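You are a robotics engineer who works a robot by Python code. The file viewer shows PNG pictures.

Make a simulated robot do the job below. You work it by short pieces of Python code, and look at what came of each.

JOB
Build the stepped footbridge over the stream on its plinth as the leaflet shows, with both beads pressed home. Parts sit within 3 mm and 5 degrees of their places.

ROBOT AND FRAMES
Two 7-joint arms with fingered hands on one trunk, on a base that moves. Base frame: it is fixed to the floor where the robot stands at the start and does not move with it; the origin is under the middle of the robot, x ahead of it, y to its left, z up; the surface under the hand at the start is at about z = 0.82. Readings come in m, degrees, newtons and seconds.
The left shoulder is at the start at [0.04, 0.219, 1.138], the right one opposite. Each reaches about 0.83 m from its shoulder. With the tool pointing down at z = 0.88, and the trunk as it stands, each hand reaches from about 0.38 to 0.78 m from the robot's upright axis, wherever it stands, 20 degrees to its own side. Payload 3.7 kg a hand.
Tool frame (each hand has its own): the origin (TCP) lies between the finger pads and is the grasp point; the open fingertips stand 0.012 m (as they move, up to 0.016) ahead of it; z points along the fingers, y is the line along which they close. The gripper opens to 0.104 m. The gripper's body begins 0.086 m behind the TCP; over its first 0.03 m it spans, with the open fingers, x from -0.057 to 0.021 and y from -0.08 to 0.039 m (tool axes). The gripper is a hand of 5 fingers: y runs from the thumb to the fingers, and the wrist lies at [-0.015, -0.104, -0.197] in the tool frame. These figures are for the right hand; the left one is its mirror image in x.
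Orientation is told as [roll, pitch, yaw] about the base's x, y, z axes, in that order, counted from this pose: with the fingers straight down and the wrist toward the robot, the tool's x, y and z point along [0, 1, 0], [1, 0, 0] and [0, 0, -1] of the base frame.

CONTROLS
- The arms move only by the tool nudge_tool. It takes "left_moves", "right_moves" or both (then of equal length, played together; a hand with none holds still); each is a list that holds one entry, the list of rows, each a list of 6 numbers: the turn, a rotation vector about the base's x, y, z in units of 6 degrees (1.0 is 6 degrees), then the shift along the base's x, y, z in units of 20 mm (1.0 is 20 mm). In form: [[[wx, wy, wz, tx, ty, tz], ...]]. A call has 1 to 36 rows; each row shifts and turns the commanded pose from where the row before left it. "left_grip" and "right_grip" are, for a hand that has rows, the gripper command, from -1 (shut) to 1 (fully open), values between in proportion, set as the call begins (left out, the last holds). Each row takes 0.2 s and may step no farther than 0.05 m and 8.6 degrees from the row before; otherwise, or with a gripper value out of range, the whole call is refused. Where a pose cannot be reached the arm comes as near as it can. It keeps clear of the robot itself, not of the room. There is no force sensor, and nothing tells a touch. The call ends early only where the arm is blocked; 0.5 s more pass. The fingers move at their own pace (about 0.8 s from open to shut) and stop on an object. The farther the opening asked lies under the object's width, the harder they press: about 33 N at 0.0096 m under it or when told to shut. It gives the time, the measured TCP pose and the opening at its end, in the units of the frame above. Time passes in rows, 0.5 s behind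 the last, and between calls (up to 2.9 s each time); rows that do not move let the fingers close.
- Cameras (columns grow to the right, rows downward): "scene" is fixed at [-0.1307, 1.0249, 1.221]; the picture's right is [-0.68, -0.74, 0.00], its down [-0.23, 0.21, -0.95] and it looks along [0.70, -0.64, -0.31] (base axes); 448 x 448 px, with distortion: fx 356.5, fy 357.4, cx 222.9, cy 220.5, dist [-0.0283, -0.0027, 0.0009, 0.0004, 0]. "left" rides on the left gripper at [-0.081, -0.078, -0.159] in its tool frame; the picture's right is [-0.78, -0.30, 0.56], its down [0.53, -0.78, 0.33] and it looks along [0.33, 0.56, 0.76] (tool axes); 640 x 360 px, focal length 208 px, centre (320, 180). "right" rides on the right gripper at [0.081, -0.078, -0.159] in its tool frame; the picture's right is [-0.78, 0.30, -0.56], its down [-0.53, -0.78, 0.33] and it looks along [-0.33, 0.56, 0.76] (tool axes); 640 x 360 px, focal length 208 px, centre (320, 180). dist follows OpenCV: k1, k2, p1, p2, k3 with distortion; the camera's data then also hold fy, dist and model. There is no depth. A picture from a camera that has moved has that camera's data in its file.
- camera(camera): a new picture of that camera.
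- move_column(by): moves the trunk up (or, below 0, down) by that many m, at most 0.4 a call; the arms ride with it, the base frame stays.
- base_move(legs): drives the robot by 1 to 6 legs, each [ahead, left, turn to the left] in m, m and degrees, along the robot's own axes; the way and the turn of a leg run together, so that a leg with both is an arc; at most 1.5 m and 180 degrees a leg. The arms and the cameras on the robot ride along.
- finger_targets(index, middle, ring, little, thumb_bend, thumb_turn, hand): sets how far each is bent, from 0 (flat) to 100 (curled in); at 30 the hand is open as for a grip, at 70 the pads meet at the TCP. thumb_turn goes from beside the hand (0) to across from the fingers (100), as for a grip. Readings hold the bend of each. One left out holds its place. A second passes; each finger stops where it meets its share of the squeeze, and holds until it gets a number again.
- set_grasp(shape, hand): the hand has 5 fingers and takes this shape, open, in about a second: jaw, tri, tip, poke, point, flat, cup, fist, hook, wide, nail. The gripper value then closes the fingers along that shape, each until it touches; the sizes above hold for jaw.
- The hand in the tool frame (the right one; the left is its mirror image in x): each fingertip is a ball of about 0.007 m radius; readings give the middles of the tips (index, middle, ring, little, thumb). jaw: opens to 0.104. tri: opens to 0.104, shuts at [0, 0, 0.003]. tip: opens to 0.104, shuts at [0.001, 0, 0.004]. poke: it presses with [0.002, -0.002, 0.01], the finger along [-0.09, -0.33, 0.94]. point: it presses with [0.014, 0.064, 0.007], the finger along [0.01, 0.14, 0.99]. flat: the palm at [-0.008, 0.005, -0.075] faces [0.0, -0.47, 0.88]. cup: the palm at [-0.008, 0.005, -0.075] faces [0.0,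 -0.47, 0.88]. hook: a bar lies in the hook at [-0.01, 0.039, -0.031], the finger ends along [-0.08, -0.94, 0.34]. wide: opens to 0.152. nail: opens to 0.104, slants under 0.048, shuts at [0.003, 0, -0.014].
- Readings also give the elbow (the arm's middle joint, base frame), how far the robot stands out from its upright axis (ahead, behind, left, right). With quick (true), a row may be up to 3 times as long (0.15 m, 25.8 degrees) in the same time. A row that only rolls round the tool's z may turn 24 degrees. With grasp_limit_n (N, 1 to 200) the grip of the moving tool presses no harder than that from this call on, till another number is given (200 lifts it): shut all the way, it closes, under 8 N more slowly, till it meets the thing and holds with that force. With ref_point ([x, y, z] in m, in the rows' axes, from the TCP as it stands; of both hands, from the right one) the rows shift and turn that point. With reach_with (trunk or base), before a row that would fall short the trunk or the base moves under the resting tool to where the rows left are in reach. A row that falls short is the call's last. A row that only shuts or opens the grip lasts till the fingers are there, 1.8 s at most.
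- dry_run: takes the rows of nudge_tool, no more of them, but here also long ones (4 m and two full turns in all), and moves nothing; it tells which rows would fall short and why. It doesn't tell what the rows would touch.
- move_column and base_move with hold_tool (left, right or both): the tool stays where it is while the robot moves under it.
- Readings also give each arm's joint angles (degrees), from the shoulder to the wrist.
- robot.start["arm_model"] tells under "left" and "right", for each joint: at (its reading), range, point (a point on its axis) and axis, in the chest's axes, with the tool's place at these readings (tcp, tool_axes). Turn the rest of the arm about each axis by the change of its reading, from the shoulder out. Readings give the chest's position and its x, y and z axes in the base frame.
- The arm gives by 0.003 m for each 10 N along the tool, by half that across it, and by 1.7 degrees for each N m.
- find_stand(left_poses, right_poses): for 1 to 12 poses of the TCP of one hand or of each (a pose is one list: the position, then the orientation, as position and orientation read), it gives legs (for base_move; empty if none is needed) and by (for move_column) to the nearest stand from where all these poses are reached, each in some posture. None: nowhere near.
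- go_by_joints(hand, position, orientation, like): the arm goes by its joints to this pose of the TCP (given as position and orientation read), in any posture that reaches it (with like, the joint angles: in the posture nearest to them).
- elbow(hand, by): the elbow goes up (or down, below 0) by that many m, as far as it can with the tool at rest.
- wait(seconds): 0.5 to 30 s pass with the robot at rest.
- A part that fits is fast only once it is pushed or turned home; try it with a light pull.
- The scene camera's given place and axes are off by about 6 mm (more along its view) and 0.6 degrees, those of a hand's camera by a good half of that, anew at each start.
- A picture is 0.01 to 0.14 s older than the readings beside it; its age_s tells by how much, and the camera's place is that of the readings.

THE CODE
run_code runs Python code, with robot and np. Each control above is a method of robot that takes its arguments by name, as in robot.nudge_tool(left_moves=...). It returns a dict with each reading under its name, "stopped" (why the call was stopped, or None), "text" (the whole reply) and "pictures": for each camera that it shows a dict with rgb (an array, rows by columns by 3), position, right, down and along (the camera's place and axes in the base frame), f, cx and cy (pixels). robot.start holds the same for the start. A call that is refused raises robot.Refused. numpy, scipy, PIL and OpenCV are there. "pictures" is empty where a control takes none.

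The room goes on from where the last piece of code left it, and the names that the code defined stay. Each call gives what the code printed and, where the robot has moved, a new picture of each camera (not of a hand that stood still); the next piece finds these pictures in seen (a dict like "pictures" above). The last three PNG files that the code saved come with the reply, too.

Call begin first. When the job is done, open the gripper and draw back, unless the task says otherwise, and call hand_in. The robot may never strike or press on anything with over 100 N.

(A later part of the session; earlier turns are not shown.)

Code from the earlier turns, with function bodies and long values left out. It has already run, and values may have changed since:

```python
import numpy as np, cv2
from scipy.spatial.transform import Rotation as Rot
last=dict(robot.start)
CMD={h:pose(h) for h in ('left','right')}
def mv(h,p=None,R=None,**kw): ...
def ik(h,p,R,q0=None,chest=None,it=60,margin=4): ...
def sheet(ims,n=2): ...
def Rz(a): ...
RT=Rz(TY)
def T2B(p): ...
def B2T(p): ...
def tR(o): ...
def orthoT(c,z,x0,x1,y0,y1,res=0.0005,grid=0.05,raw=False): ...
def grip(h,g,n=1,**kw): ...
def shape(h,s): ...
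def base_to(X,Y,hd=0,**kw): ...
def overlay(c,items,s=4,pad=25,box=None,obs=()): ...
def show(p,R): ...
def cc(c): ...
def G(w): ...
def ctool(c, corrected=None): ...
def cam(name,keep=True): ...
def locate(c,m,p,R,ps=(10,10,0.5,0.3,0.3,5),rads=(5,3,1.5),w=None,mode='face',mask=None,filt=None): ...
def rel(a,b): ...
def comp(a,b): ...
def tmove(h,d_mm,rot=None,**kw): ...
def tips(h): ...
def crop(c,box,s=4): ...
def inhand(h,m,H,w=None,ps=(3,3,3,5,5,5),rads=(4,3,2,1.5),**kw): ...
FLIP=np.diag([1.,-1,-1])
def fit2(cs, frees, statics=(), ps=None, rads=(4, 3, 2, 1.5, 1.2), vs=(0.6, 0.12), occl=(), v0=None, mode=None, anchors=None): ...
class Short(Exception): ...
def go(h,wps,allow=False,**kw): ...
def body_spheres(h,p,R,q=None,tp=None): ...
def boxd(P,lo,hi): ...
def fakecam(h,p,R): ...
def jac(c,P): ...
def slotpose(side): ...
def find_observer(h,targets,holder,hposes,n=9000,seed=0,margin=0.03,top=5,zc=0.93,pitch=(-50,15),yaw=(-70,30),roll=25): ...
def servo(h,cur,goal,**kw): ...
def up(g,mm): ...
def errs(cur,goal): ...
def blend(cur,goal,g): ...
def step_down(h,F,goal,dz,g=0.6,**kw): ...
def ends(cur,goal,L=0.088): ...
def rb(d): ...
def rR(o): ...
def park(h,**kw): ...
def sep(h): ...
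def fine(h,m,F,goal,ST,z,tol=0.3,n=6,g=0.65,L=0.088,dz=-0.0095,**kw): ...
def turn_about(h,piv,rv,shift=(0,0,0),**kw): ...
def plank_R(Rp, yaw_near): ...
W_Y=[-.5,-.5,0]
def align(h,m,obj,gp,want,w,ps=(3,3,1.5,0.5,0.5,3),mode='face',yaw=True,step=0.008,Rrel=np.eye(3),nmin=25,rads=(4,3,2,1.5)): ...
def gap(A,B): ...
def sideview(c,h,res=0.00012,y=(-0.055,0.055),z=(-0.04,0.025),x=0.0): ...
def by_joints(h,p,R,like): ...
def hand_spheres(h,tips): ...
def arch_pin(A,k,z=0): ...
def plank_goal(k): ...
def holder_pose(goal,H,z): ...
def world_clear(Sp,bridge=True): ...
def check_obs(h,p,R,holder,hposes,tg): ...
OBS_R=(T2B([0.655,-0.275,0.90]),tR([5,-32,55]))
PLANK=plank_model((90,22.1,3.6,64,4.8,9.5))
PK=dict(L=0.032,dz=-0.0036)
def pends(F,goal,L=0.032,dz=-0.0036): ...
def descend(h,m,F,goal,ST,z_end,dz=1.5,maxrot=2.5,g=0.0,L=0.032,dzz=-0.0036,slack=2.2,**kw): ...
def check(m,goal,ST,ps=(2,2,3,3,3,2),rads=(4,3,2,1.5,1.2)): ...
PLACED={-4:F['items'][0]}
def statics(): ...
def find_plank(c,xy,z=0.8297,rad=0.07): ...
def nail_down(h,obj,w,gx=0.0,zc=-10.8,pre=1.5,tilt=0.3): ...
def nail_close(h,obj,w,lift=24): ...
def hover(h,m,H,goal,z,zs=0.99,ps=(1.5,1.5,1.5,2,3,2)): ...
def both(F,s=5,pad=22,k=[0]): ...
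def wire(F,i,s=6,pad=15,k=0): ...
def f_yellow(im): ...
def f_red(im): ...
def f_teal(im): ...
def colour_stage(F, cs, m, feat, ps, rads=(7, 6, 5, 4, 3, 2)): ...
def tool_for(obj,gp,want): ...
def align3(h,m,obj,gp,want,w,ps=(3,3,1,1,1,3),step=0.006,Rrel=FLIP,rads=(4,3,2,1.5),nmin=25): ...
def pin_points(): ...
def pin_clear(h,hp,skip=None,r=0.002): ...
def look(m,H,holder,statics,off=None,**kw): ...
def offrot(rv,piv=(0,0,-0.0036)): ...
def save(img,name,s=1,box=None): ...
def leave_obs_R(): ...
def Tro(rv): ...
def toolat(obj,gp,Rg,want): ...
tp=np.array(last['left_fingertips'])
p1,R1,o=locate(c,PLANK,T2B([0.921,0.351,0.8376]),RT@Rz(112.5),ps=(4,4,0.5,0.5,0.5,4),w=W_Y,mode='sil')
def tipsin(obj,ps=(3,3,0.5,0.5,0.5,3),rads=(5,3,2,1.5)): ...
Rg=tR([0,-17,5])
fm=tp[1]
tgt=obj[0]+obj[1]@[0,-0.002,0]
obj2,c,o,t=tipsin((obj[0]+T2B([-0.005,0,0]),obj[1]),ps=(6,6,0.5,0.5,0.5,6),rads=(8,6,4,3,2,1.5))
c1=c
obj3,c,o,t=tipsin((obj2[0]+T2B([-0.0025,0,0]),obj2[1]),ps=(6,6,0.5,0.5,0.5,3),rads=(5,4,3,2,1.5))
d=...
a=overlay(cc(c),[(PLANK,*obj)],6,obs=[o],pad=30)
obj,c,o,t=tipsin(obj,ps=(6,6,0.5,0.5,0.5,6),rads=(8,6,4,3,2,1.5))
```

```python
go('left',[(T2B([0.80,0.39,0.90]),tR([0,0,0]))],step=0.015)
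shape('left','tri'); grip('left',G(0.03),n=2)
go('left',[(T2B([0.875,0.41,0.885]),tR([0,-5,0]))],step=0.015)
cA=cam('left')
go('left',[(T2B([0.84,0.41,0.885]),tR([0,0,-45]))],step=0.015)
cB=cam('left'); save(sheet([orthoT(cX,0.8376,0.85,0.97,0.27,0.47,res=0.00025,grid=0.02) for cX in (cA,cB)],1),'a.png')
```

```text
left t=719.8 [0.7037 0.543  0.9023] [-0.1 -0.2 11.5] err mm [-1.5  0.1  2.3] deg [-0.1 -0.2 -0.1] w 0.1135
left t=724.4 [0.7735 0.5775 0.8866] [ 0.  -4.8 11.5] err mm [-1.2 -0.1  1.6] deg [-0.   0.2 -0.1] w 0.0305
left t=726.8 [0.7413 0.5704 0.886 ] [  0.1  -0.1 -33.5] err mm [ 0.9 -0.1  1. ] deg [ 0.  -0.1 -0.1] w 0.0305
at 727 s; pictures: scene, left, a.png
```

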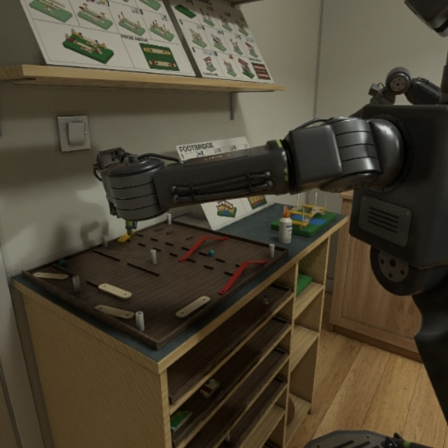

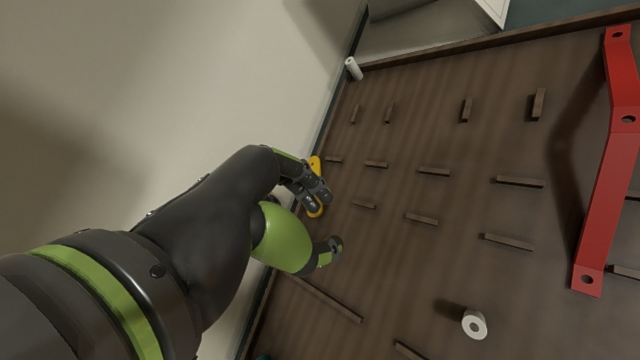

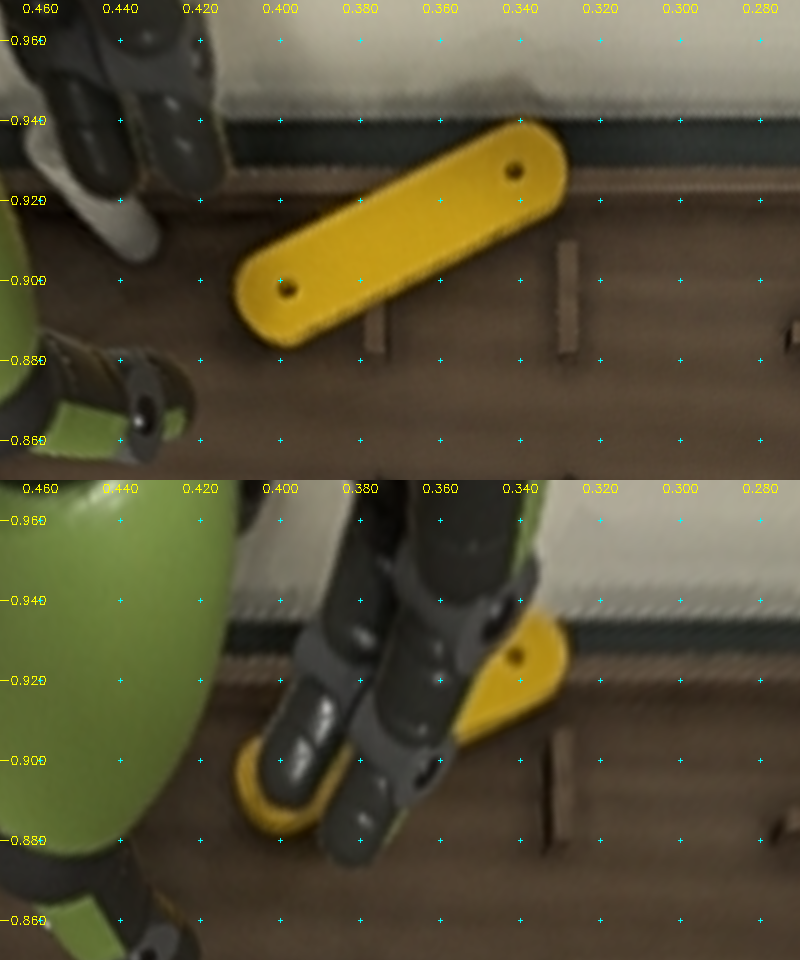

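```python
F=fit2([cA,cB],[(PLANK,T2B([0.912,0.370,0.8376]),RT@Rz(117.5))],ps=[(3,3,1,2,2,3)],rads=(3,2,1.5,1.2),vs=(0.7,0.15)); obj=F['items'][0][1:]; print(show(*obj),F['e'],F['n'])
shape('left','tip'); grip('left',G(0.029),n=2,grasp_limit_n=200); print(tips('left'))
def alignS(h,m,obj,gp,want,w,Rrel,ps=(3,3,0.7,0.5,0.5,2),step=0.005,rads=(4,3,2,1.5),mode='sil',nmin=25,gain=1.0):
    c=cam(h); p,R,o=locate(c,m,*obj,ps=ps,w=w,rads=rads,mode=mode); t=rel(ctool(c),(p+R@gp,R@Rrel))
    print(' seen',np.round(t[0]*1000,1),np.round(Rot.from_matrix(t[1]).as_rotvec(degrees=True),1),'e %.2f n %d'%(o['e'],o['n']),show(p,R)[0])
    if o['n']<nmin or o['e']>0.35: raise Short('part not found')
    if want is not None: tmove(h,(t[0]*1000-np.array(want,float))*gain,step=step,quiet=True)
    return (p,R),c,o,t
obj=(obj[0],RT@Rz(show(*obj)[1][2])); Rg=obj[1]@FLIP; gp=np.array([0.029,0,-0.0022]); want=np.array([-1.0,0.6,3.5])
print(show(toolat(obj,gp,Rg,want),Rg))
go('left',[(T2B([0.87,0.40,0.89]),Rg),(toolat(obj,gp,Rg,want+[0,0,30]),Rg)],step=0.012)
obj,c,o,t=alignS('left',PLANK,obj,gp,want+[0,0,14],W_Y,FLIP)
obj,c,o,t=alignS('left',PLANK,obj,gp,None,W_Y,FLIP)
save(overlay(cc(c),[(PLANK,*obj)],6,obs=[o],pad=40),'a.png')
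```

```text
(array([912.4, 369.6, 837.3]), array([ -1.5,  -0.7, 117.7])) 0.11035619645926467 [[90], [47]]
[[0.0, 21.4, 3.3], [9.2, -3.7, -47.0], [0.3, -22.5, 2.7]]
(array([897.9, 395.9, 838.6]), array([180. ,   0. , 117.7]))
left t=733.2 [0.7974 0.5681 0.8702] [ 0.1  0.1 39.3] err mm [-2.6 -0.3  1.6] deg [ 0.   0.1 -0. ] w 0.0296
 seen [-1.6  3.1 34.4] [-0.4 -0.3  0.4] e 0.14 n 83 [912.6 369.4 837.4]
 seen [-0.5 -0.4 18.8] [-0.5 -0.5  0.6] e 0.12 n 80 [912.7 368.7 836.7]
at 734 s; pictures: scene, left, a.png
```

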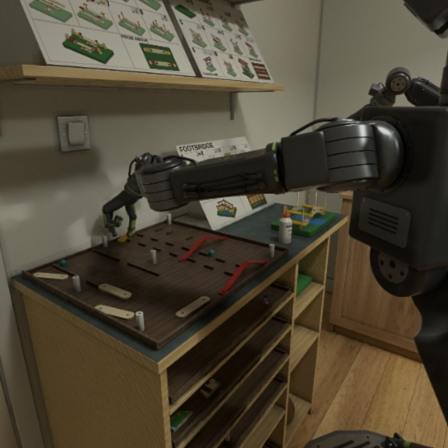

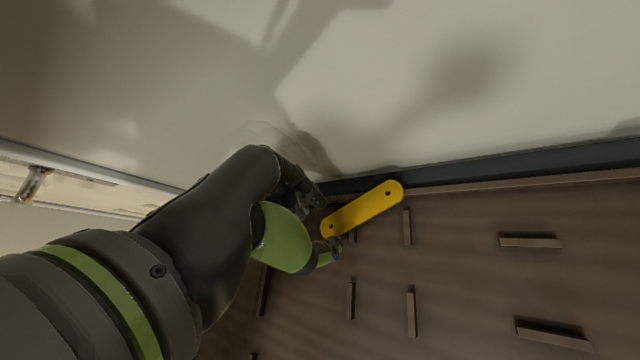

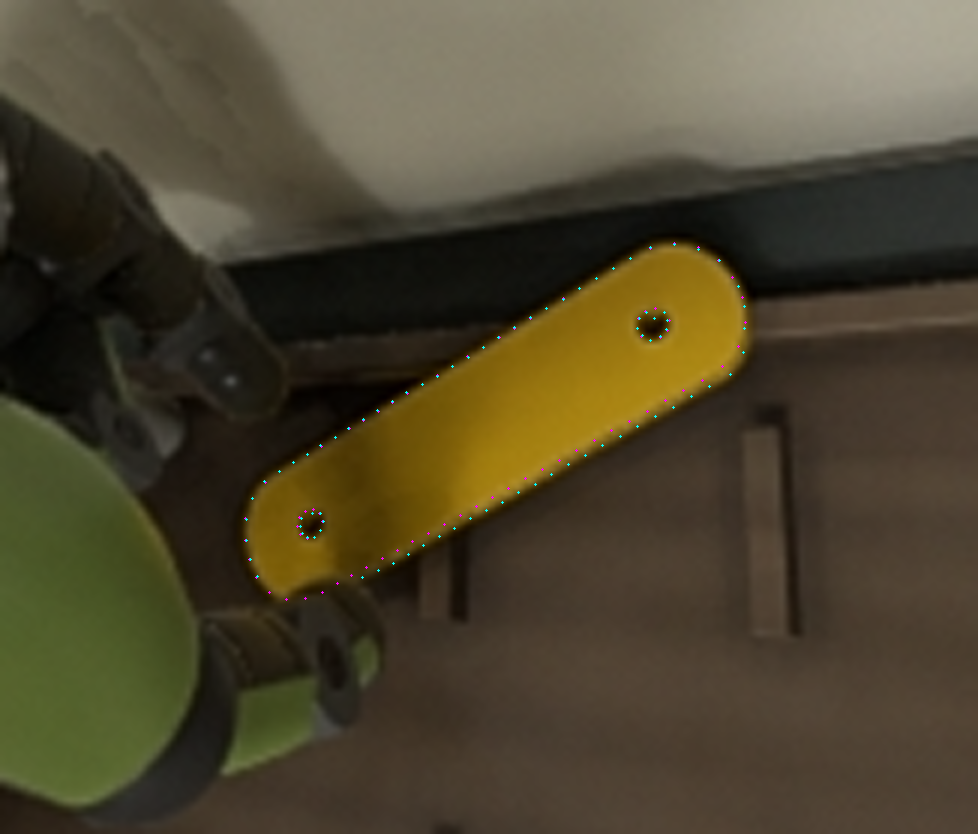

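```python
want=np.array([0,0,3.3])
obj,c,o,t=alignS('left',PLANK,obj,gp,want+[0,0,3],W_Y,FLIP,step=0.004)
obj,c,o,t=alignS('left',PLANK,obj,gp,want,W_Y,FLIP,step=0.002)
obj,c,o,t=alignS('left',PLANK,obj,gp,None,W_Y,FLIP); print(tips('left'),CMD['left'][0][2],ctool(c)[0][2])
save(overlay(cc(c),[(PLANK,*obj)],6,obs=[o],pad=40),'a.png')
```

```text
seen [-0.4 -0.2 19.2] [-0.6 -0.7  0.7] e 0.12 n 80 [912.7 368.9 836.4]
 seen [0.2 0.7 6.9] [-0.5 -0.7  0.8] e 0.13 n 80 [912.7 369.8 836.8]
 seen [0.2 0.1 5.3] [-0.5 -0.7  0.7] e 0.12 n 82 [912.8 370.8 837.4]
[[0.6, 19.1, 3.6], [9.2, -3.7, -47.0], [0.2, -22.5, 2.5]] 0.8352509868168065 0.8402095868392925
at 736 s; pictures: scene, left, a.png
```

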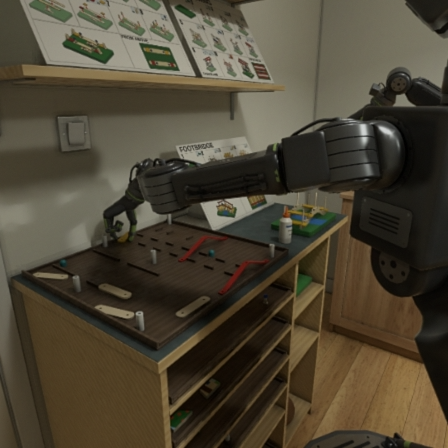

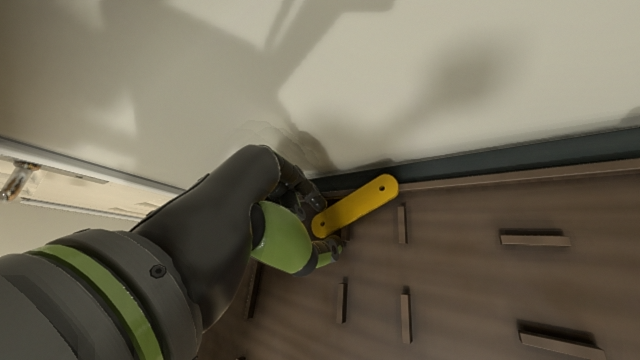

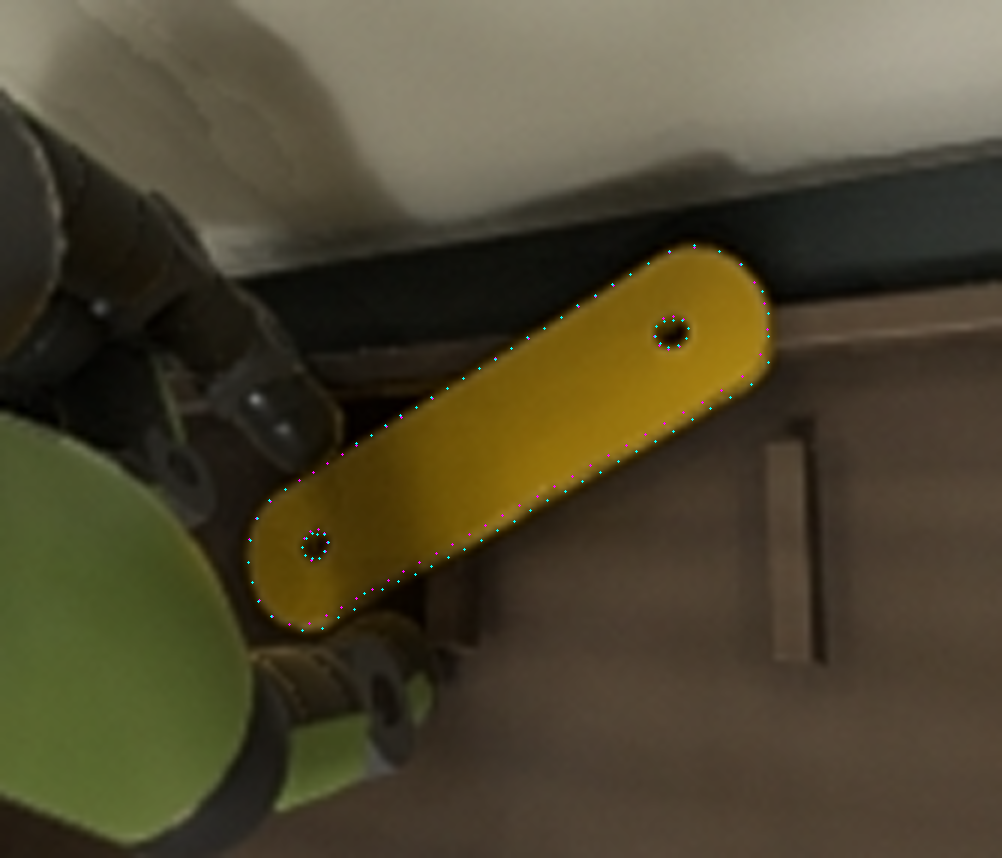

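```python
mv('left',CMD['left'][0]+[0,0,0.001]-CMD['left'][1]@[0,0.001,0],quiet=True)
r=grip('left',-1,n=4,grasp_limit_n=7); print(sep('left'),tips('left'))
obj,c,o,t=alignS('left',PLANK,obj,gp,None,W_Y,FLIP,ps=(3,3,2,4,3,4),rads=(6,4,3,2,1.5)); HL=rel(ctool(c),obj); a=overlay(cc(c),[(PLANK,*obj)],5,obs=[o],pad=30)
if sep('left')>29:
    mv('left',CMD['left'][0]+T2B([-0.004,0,0.008]),step=0.004,quiet=True); print(sep('left'))
    HL,c,cur,o=inhand('left',PLANK,HL,W_Y,ps=(2,2,2,6,8,4),mode='sil',rads=(8,6,4,3,2,1.5)); print(show(*cur))
    save(sheet([a,overlay(cc(c),[(PLANK,*cur)],5,obs=[o],pad=30)]),'a.png')
else: save(a,'a.png')
```

```text
31.900000000000002 [[-0.1, 15.8, 4.5], [10.0, -2.9, -53.5], [-0.4, -16.1, 2.8]]
 seen [-0.3  1.5  4.2] [-0.4 -0.9  1.7] e 0.11 n 68 [915.  370.5 837.5]
31.900000000000002
in hand [-29.2   0.2   1.7] shift [ 0.  -0.4  0.2] rot [0.2 0.5 0.5] e 0.11 n 68
(array([909.7, 368.7, 845.1]), array([ -0.2,   0.5, 115.6]))
at 740 s; pictures: scene, left, a.png
```

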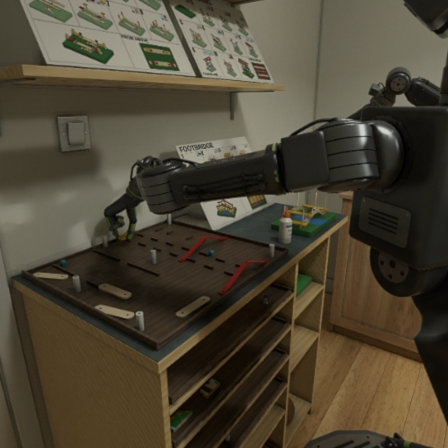

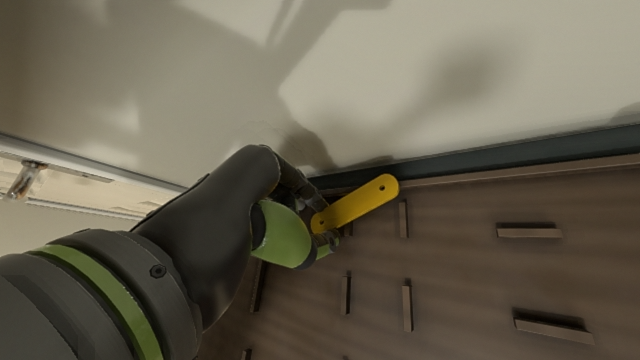

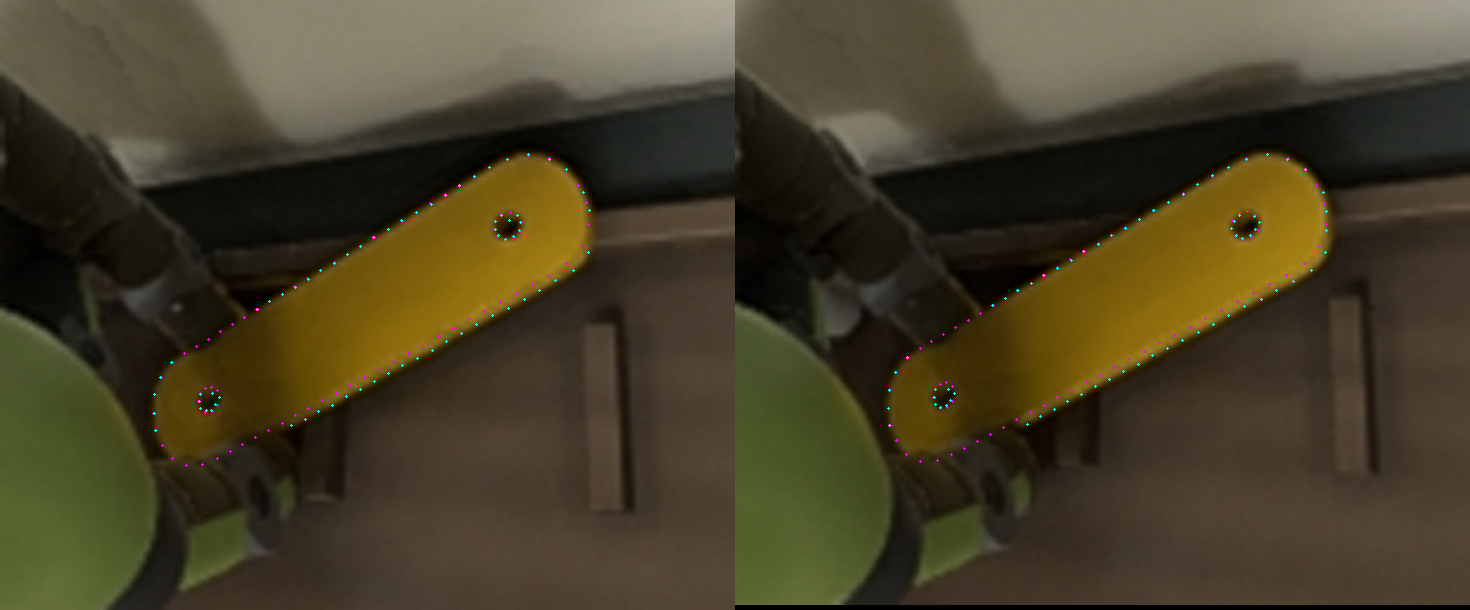

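```python
p,R=CMD['left']
go('left',[(p+T2B([-0.015,-0.005,0.025]),R),(T2B([0.80,0.40,0.89]),tR([0,0,0]))],step=0.01,ang=4)
HL,c,cur,o=inhand('left',PLANK,HL,W_Y,ps=(2,2,2,6,8,4),mode='sil',rads=(8,6,4,3,2,1.5)); print(show(*cur),sep('left'))
go('left',[(T2B([0.66,0.40,0.95]),tR([0,0,-20]))],step=0.02,ang=5)
park('left',step=0.02,ang=5)
HL,c,cur,o=inhand('left',PLANK,HL,W_Y,ps=(2,2,2,6,8,4),mode='sil',rads=(6,4,3,2,1.5)); print(show(*cur),sep('left'))
save(overlay(cc(c),[(PLANK,*cur)],5,obs=[o],pad=30),'a.png')
```

```text
left t=742.5 [0.7011 0.5514 0.8907] [ 0.   0.4 11.7] err mm [-2.1 -1.3  0.7] deg [-0.1  0.4  0.1] w 0.0148
in hand [-29.3   0.3   2. ] shift [-0.1  0.1  0.3] rot [ 0.3  0.6 -0.2] e 0.08 n 61
(array([799.2, 369.1, 888.2]), array([ 0.4, -0. , 88.3])) 31.900000000000002
left t=744.7 [0.5667 0.523  0.9512] [-0.3 -0.1 -8.6] err mm [ 0.6 -1.5  1.2] deg [-0.3 -0.1 -0.2] w 0.0148
left t=749.0 [0.6055 0.3154 1.061 ] [  0.1  -0.1 -20.8] err mm [ 0.2 -0.1  1. ] deg [ 0.1 -0.1  0.2] w 0.0148
in hand [-29.2   0.2   2.7] shift [ 0.  -0.1  0.7] rot [-0.6  2.1 -0.3] e 0.09 n 52
(array([ 641.2,  162.6, 1057.7]), array([-0.6, -2.4, 55.9])) 32.3
at 749 s; pictures: scene, left, a.png
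```

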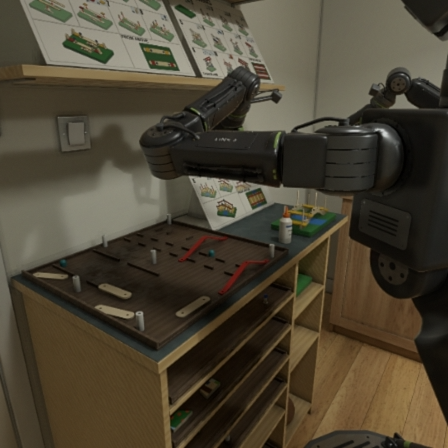

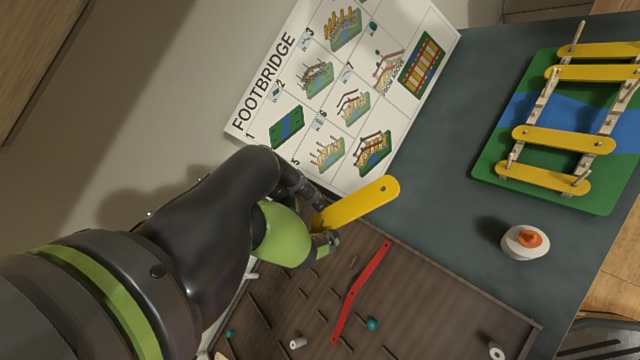

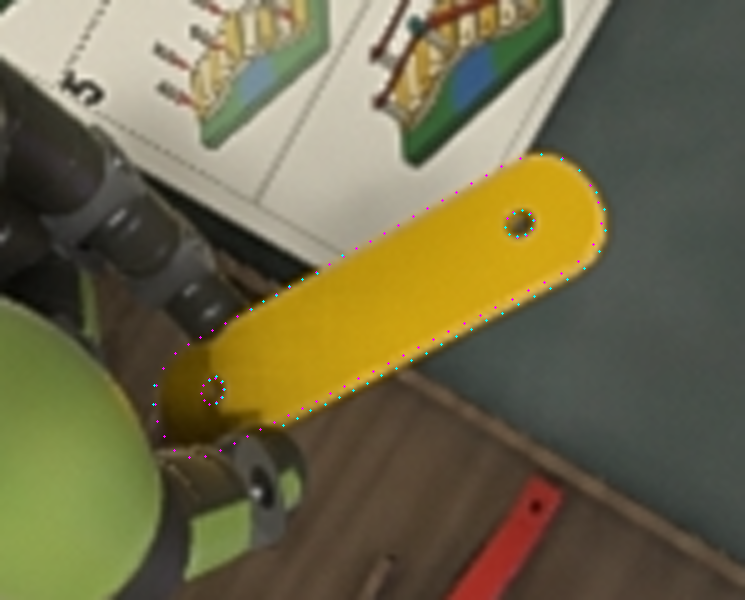

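```python
base_to(0.02,0.12,-32.6); base_to(0.02,-0.12,0); print(sep('left'))
goal=plank_goal(0); hp=holder_pose(goal,HL,52); print(show(*hp),np.round(ik('left',*hp)[0]))
tg=[comp(up(goal,52),(np.array([s*0.032,0,0]),np.eye(3)))[0] for s in (1,-1)]+[goal[0]]
for d in ([0,0,0],[0,0,0.03],[0,0.02,0.05]):
    check_obs('right',OBS_R[0]+T2B(d),OBS_R[1],'left',[hp],tg)
```

```text
base (array([0.0207, 0.1165]), -32.4) t 751.2 [0.564, 0.362, 0.512, 0.54]
base (array([ 0.013 , -0.1204]), -0.40000000000000036) t 755.0 [0.564, 0.362, 0.512, 0.54]
32.1
(array([567.5, -87.2, 942.9]), array([-179.4,    2.3,    1.4])) [ 77.  21. -64.  66.  98. -81. -46.]
[ 56.  35. -47.  64. 113. -50. -58.] 0.0 cam [ 0.512 -0.363  0.999] bridge 0.06 gap 0.139 uv [[203.0, 57.0], [121.0, 13.0], [152.0, 86.0]] hid [ True False False]
[ 59.  36. -47.  66. 111. -51. -54.] 0.0 cam [ 0.512 -0.363  1.029] bridge 0.06 gap 0.133 uv [[193.0, 82.0], [114.0, 47.0], [145.0, 111.0]] hid [ True False False]
[ 61.  35. -48.  69. 108. -50. -48.] 0.0001 cam [ 0.512 -0.343  1.049] bridge 0.051 gap 0.111 uv [[189.0, 106.0], [107.0, 76.0], [140.0, 135.0]] hid [ True False False]
at 755 s; pictures: scene, right, left
```

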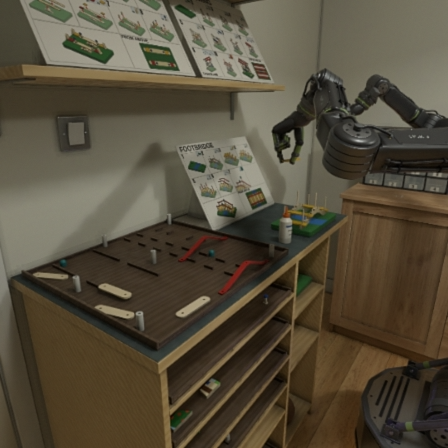

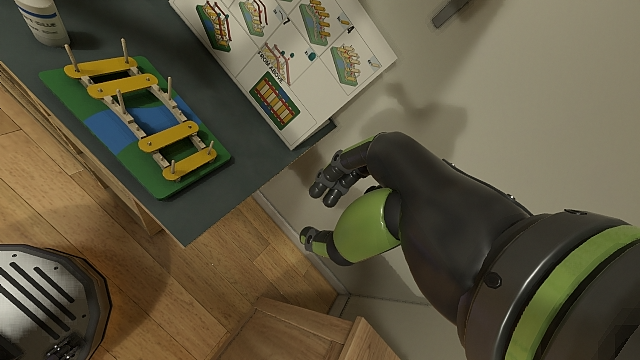

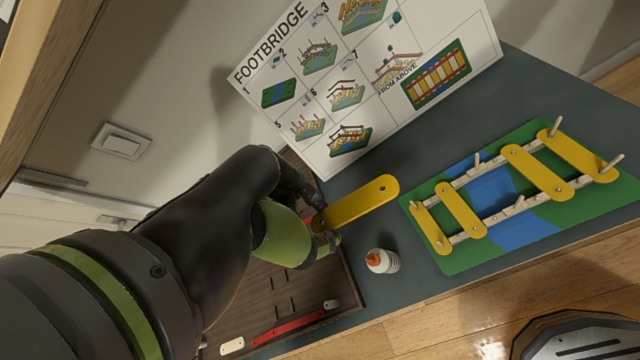

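```python
OBS3=(OBS_R[0]+T2B([0,0.01,0.035]),OBS_R[1])
go('right',[(T2B([0.62,-0.33,1.0]),tR([5,-20,45])),OBS3],step=0.025)
HL,c,cur,o=inhand('left',PLANK,HL,W_Y,ps=(2,2,2,6,8,4),mode='sil',rads=(6,4,3,2,1.5))
ST=statics(); hp=holder_pose(goal,HL,66)
go('left',[(np.r_[hp[0][:2],1.01],hp[1]),hp],step=0.02,ang=6)
F=look(PLANK,HL,'left',ST,ps=(2,2,2,4,4,3),feat=f_yellow); F=look(PLANK,F['H'],'left',ST,ps=(1.5,1.5,1.5,2,2,2))
print(errs(F['cur'],goal),sep('left')); save(sheet([wire(F,0),wire(F,1,pad=30)]),'a.png')
```

```text
right t=758.0 [ 0.6959 -0.127   0.9336] [  5.3 -32.   66.4] err mm [ 1.   0.9 -1.4] deg [ 0.1  0.2 -0. ] w 0.026
in hand [-29.3   0.1   2.1] shift [-0.1 -0.1 -0.6] rot [ 0.8 -0.9 -0.2] e 0.09 n 60
left t=762.0 [0.5749 0.028  0.9571] [ -1.4  -0.1 -76.9] err mm [ 1.4 -0.6  0.3] deg [0.1 0.  0.3] w 0.0149
 hand shift [-0.5  0.9  0.1] [ 1.4  0.2 -1.8] e 0.19 [68, 79]
 hand shift [ 0.  0. -0.] [-0. -0.  0.] e 0.19 [69, 79]
(array([ 3.41, -3.27, 66.35]), array([1.75, 0.01, 2.1 ])) 32.5
at 762 s; pictures: scene, right, left, a.png
```

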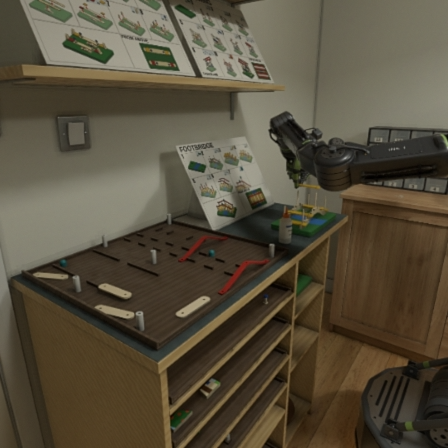

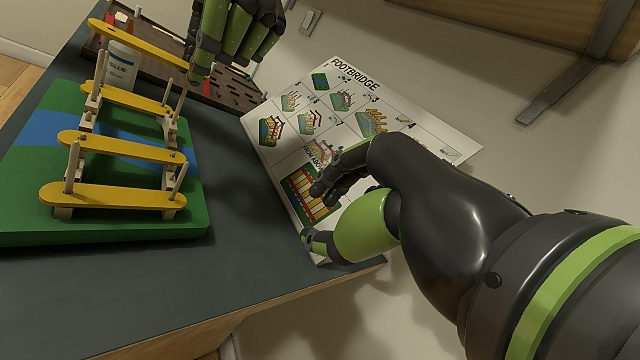

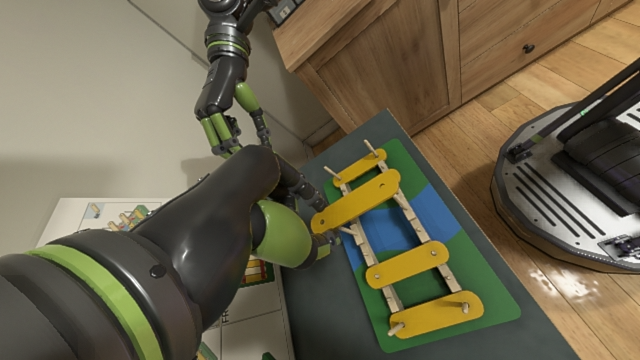

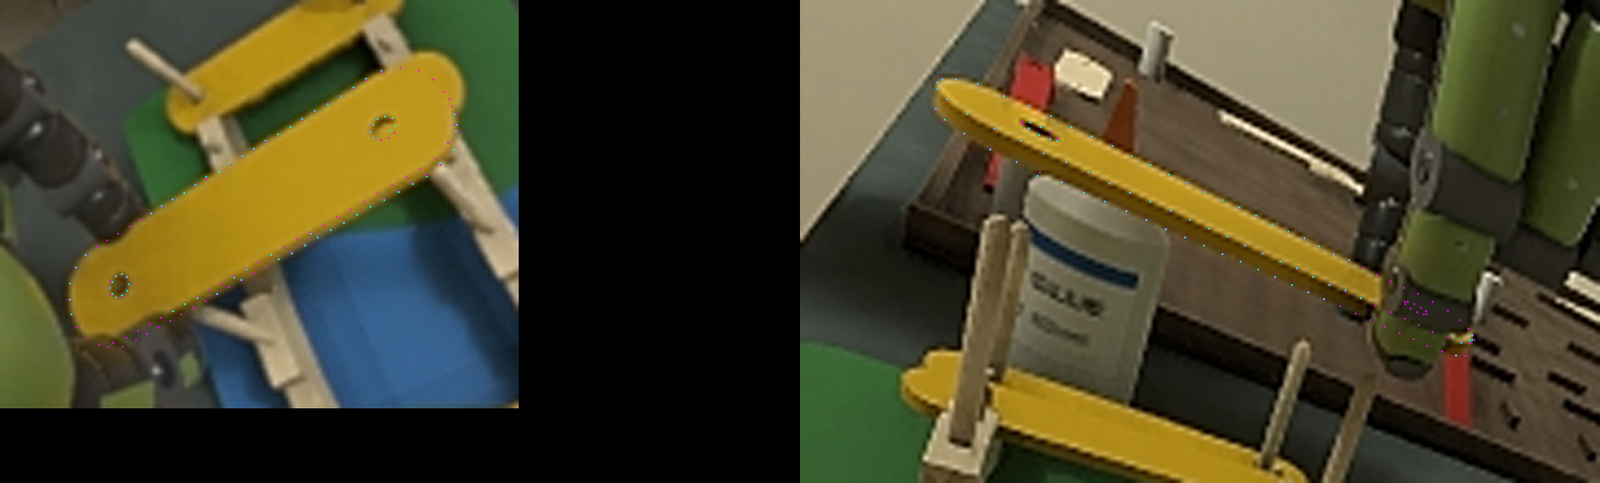

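```python
kw=dict(ps=(1,1,1,1.5,1.5,1.5))
servo('left',F['cur'],up(goal,56),step=0.005,quiet=True); F=look(PLANK,F['H'],'left',ST,**kw)
F,ok=fine('left',PLANK,F,goal,ST,z=51.8,tol=0.5,**PK,**kw); print(ok)
if ok: F,ok=descend('left',PLANK,F,goal,ST,36,maxrot=3,**kw); print(ok)
save(sheet([wire(F,0),wire(F,1,pad=30)]),'a.png')
```

```text
hand shift [0.  0.1 0.2] [ 0.3  0.1 -0. ] e 0.20 [60, 76]
  ends [[0.31, 0.41, 54.7], [0.31, 0.76, 54.75]] rot [ 0.22  0.04 -0.32]
 hand shift [-0. -0. -0.] [-0.2  0.1  0.1] e 0.21 [62, 75]
  ends [[-0.51, -0.01, 52.22], [-0.51, -0.09, 52.0]] rot [-0.39 -0.2   0.07]
 hand shift [ 0.3 -0.6  0.1] [0.1 0.1 1.2] e 0.20 [65, 77]
  ends [[-0.77, 0.28, 51.63], [-0.76, 1.53, 51.57]] rot [ 0.17 -0.05 -1.12]
 hand shift [0.  0.  0.1] [ 0.1  0.1 -0. ] e 0.20 [62, 79]
  ends [[0.75, 0.57, 51.43], [0.75, 1.27, 51.05]] rot [-0.09 -0.34 -0.62]
 hand shift [ 0. -0. -0.] [-0.1  0.   0. ] e 0.19 [66, 71]
  ends [[0.28, -0.09, 51.05], [0.28, 0.1, 51.05]] rot [ 0.22 -0.   -0.17]
True
  ends [[0.1, 0.5, 49.5], [0.1, 1.0, 50.3]] rot [ 0.31  0.72 -0.4 ] slip [ 0.   0.1 -0.3] [ 0.3 -0.8 -0. ] lag 0.3
  ends [[-0.1, 0.0, 49.3], [-0.1, 0.5, 49.5]] rot [ 0.18  0.11 -0.42] slip [ 0.1 -0.  -0. ] [ 0.2 -0.2  0.1] lag 1.4
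  ends [[-0.2, 0.5, 47.2], [-0.2, 0.4, 49.3]] rot [0.14 1.87 0.13] slip [ 0.   0.2 -1.1] [ 0.1 -2.  -0.6] lag 1.7
  ends [[0.0, 0.5, 46.6], [0.1, 0.3, 49.5]] rot [0.07 2.59 0.13] slip [ 0.1 -0.  -1.7] [ 0.  -2.7 -0.5] lag 3.0
False
at 768 s; pictures: scene, left, a.png
```

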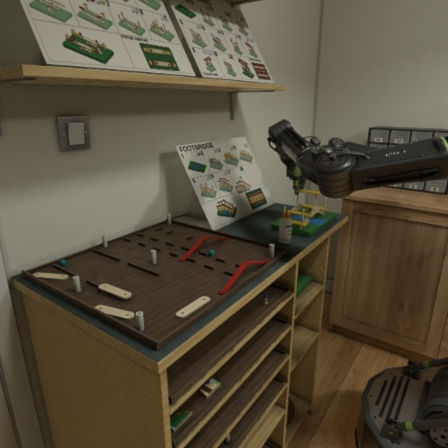

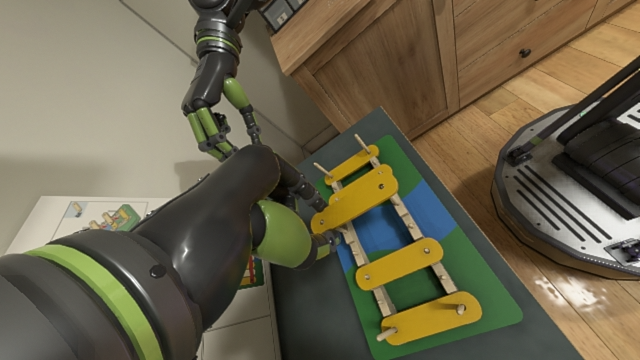

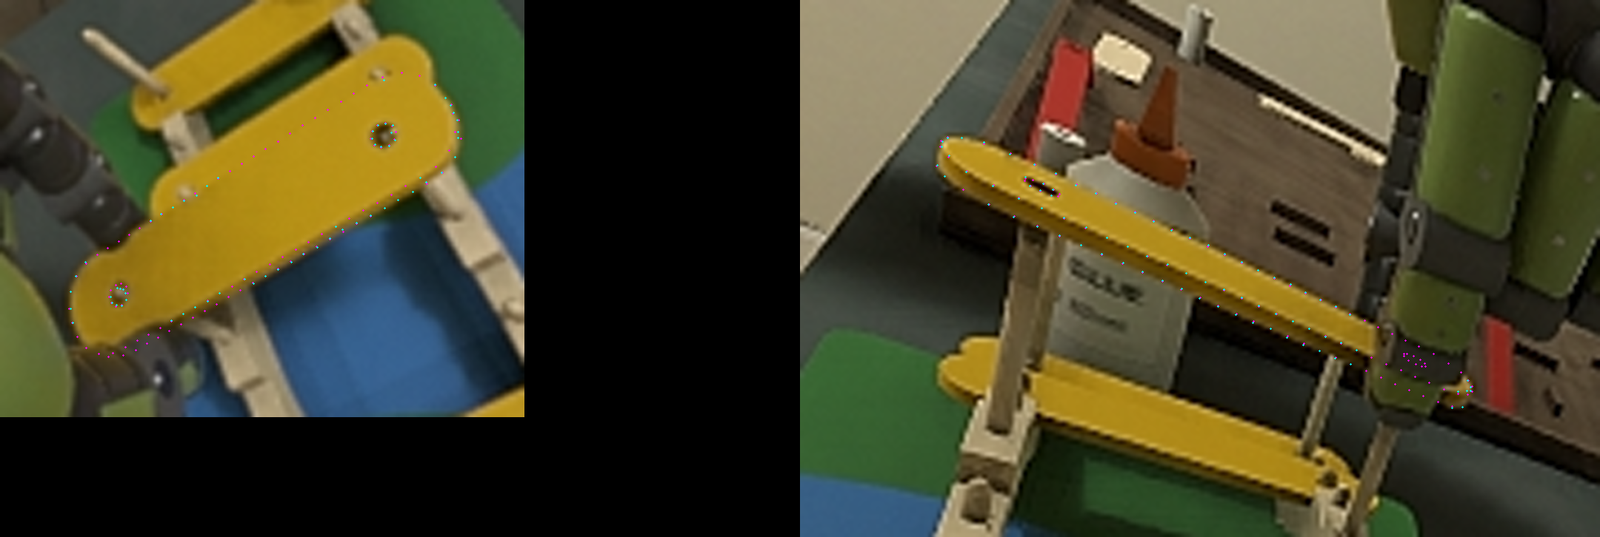

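```python
piv=up(goal,46)[0]+goal[1]@[0.032,0,0]
for rz_,sh in ((0.5,[0,-0.2,0]),(0.4,[-0.3,0,0]),(-1.2,[0,0,0]),(0.3,[0.6,0,0])):
    turn_about('left',piv,[0,0,rz_],shift=T2B(sh))
    F=look(PLANK,F['H'],'left',ST,verbose=False,**kw); e=pends(F,goal); print(np.round(e,2).tolist(),errs(F['cur'],goal)[1])
    if e[1,2]<48.3: break
save(sheet([wire(F,0),wire(F,1,pad=30)]),'a.png')
```

```text
[[0.05, -0.09, 45.65], [0.14, -0.07, 48.94]] [ 0.1   2.94 -0.03]
[[-0.56, -1.05, 44.53], [-0.43, 0.47, 48.43]] [ 0.25  3.49 -1.37]
[[-0.71, -0.41, 43.6], [-0.52, 1.07, 48.35]] [-0.32  4.26 -1.31]
[[-0.77, -0.69, 43.67], [-0.58, 1.15, 48.18]] [ 0.56  4.04 -1.66]
at 770 s; pictures: scene, a.png
```

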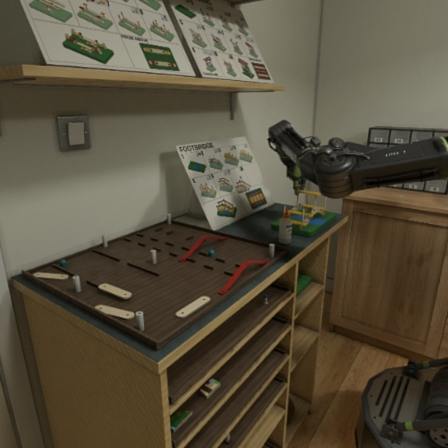

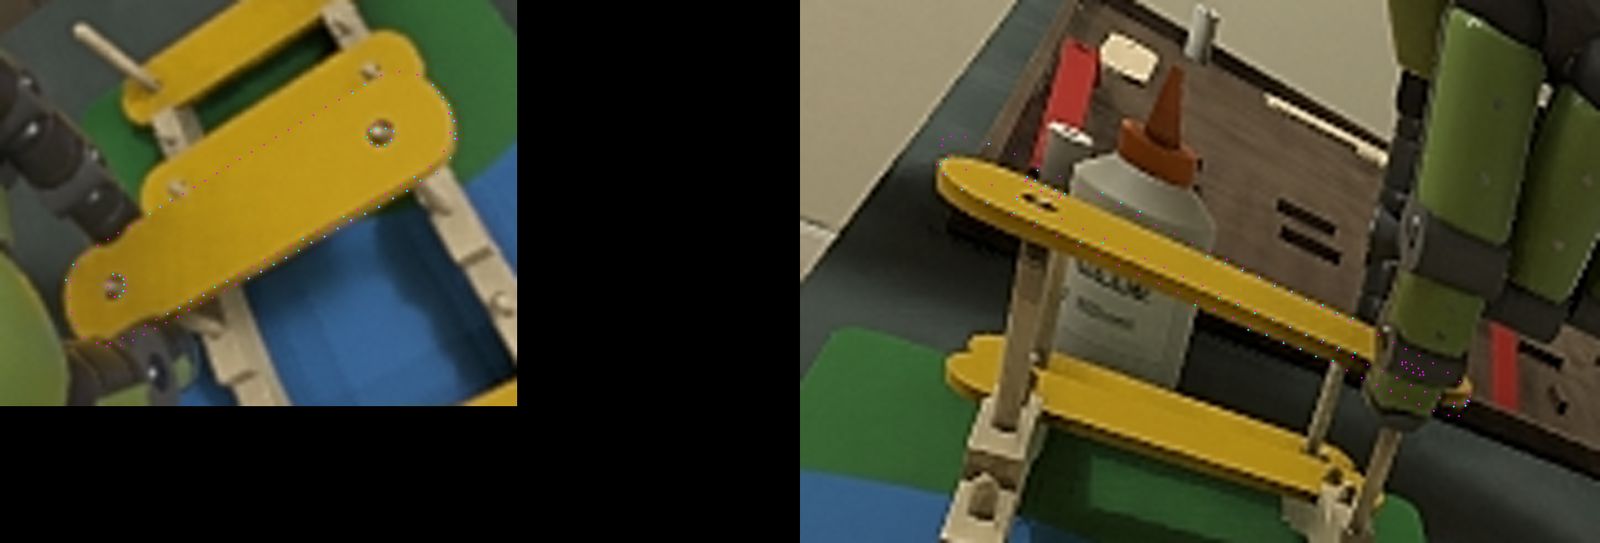

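```python
Hx=comp(F['H'],offrot([0,-3,0],piv=(0.029,0,0)))
F=look(PLANK,Hx,'left',ST,ps=(1.5,1.5,1.5,2,3,2),rads=(3,2.5,2,1.5,1.2)); print(np.round(pends(F,goal),2).tolist(),errs(F['cur'],goal)[1])
F,ok=descend('left',PLANK,F,goal,ST,36,maxrot=3,g=0.5,**kw); print(ok)
save(sheet([wire(F,0),wire(F,1,pad=30)]),'a.png')
```

```text
hand shift [ 0.1  0.3 -0.9] [-0.3  0.8 -2. ] e 0.20 [60, 81]
[[-0.38, 0.18, 45.18], [-0.38, -0.19, 45.53]] [0.28 0.31 0.33]
  ends [[0.1, 0.2, 45.1], [0.1, -0.1, 45.7]] rot [0.07 0.55 0.28] slip [-0.  -0.1 -0.3] [ 0.1 -0.5  0. ] lag 1.5
  ends [[0.1, 0.2, 44.0], [0.1, -0.1, 45.6]] rot [-0.04  1.43  0.27] slip [ 0.  -0.1 -0.8] [ 0.1 -1.4  0. ] lag 2.4
False
at 771 s; pictures: scene, a.png
```

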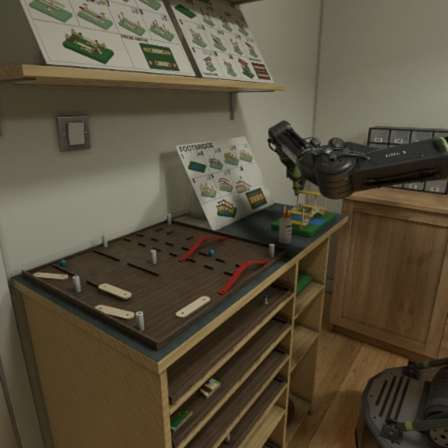

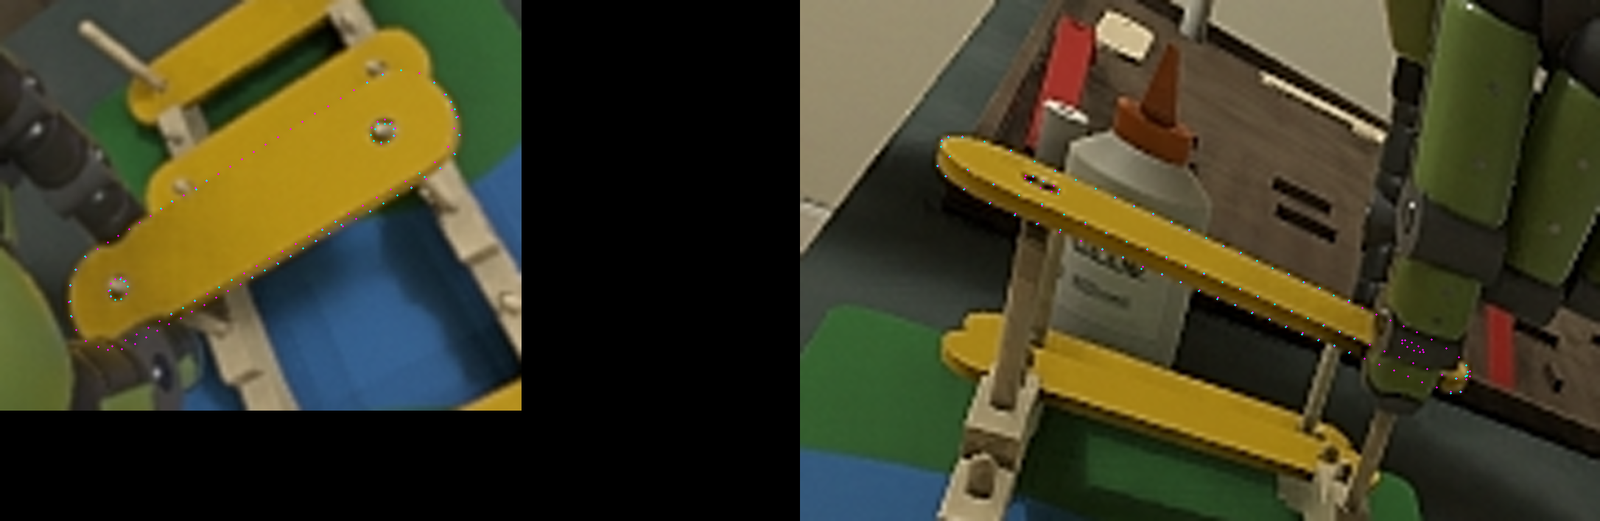

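```python
grip('left',G(0.028),n=3); print(sep('left'))
mv('left',CMD['left'][0]+[0,0,0.02],step=0.008)
F=check(PLANK,goal,ST,rads=(2.5,2,1.5,1.2)); save(sheet([wire(F,0,pad=35),wire(F,1,pad=45)]),'a.png')
```

```text
44.099999999999994
left t=773.5 [0.5697 0.0286 0.9543] [ -1.4  -1.8 -78. ] err mm [-0.9 -0.5 -0.5] deg [0.3 0.1 0.3] w 0.0294
check (array([ 0.11, -0.57, -0.03]), array([-0.85,  0.13,  0.68])) e 0.21 [89, 85]
at 773 s; pictures: scene, left, a.png
```

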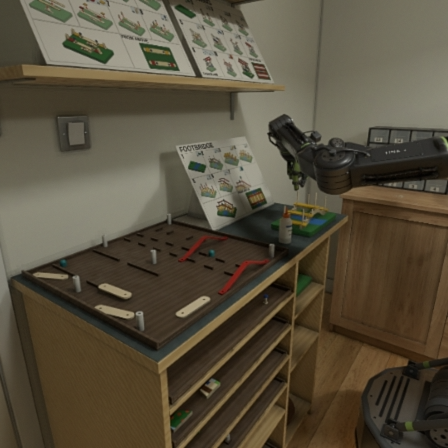

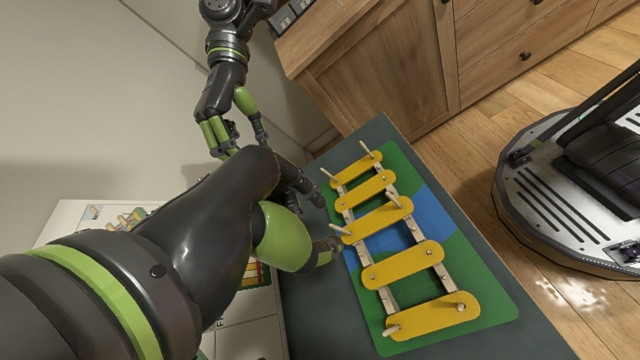

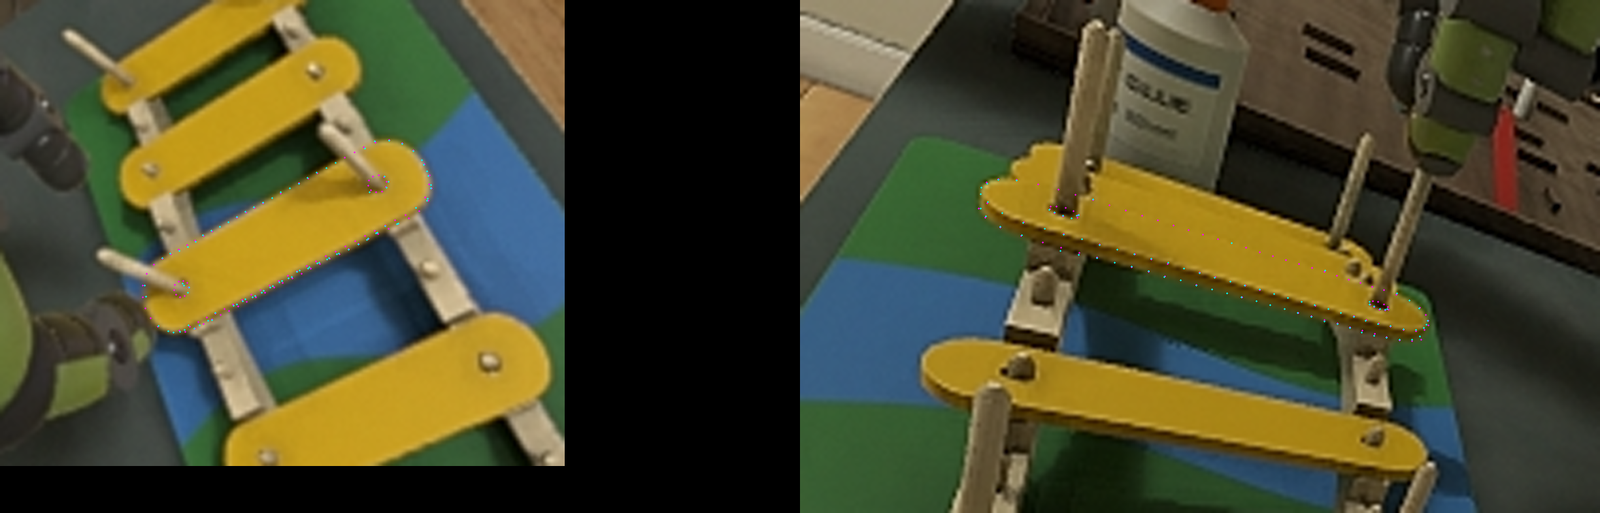

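```python
PLACED[0]=(PLANK,goal[0]+goal[1]@[0.0001,-0.0003,0],goal[1])
mv('left',CMD['left'][0]+[0,0,0.06],step=0.02)
leave_obs_R(); park('left'); grip('left',G(0.03),n=1,grasp_limit_n=200)
base_to(0.02,0.33,0); base_to(0.06,0.33,0)
go('left',[(T2B([0.62,0.60,1.0]),tR([0,0,-10])),(T2B([0.66,0.66,0.93]),tR([0,0,-10]))],step=0.03)
cA=cam('left')
go('left',[(T2B([0.70,0.62,0.92]),tR([0,0,-70]))],step=0.03); cB=cam('left')
save(sheet([orthoT(cX,0.83,0.46,0.94,0.46,0.70,res=0.0005,grid=0.05) for cX in (cA,cB)],2),'a.png')
```

```text
left t=774.4 [0.5702 0.0289 1.0141] [ -1.4  -1.8 -78. ] err mm [-0.4 -0.2 -0.7] deg [0.3 0.1 0.3] w 0.0294
right t=777.2 [ 0.5705 -0.2364  1.0794] [-0.1 -0.1 31.1] err mm [ 0.4 -2.4 -0.6] deg [-0.  -0.1 -0.1] w 0.026
left t=780.3 [0.5085 0.1812 1.0587] [-0.2 -0.3 11.4] err mm [ 0.4 -0.7 -1.3] deg [-0.1 -0.3  0.2] w 0.0294
base (array([0.0246, 0.3256]), -1.1999999999999993) t 783.6 [0.564, 0.36, 0.516, 0.546]
base (array([0.0591, 0.3292]), 0.09999999999999964) t 785.4 [0.565, 0.36, 0.517, 0.544]
left t=788.0 [0.5131 0.7785 0.9289] [ 0.4 -0.1  1.6] err mm [-0.7 -0.7 -1.1] deg [ 0.4 -0.1  0. ] w 0.0299
left t=790.2 [0.5613 0.747  0.9208] [ -0.1  -0.3 -58.4] err mm [ 0.3 -1.1  0.8] deg [-0.3 -0.1 -0. ] w 0.0299
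at 790 s; pictures: scene, right, left, a.png
```

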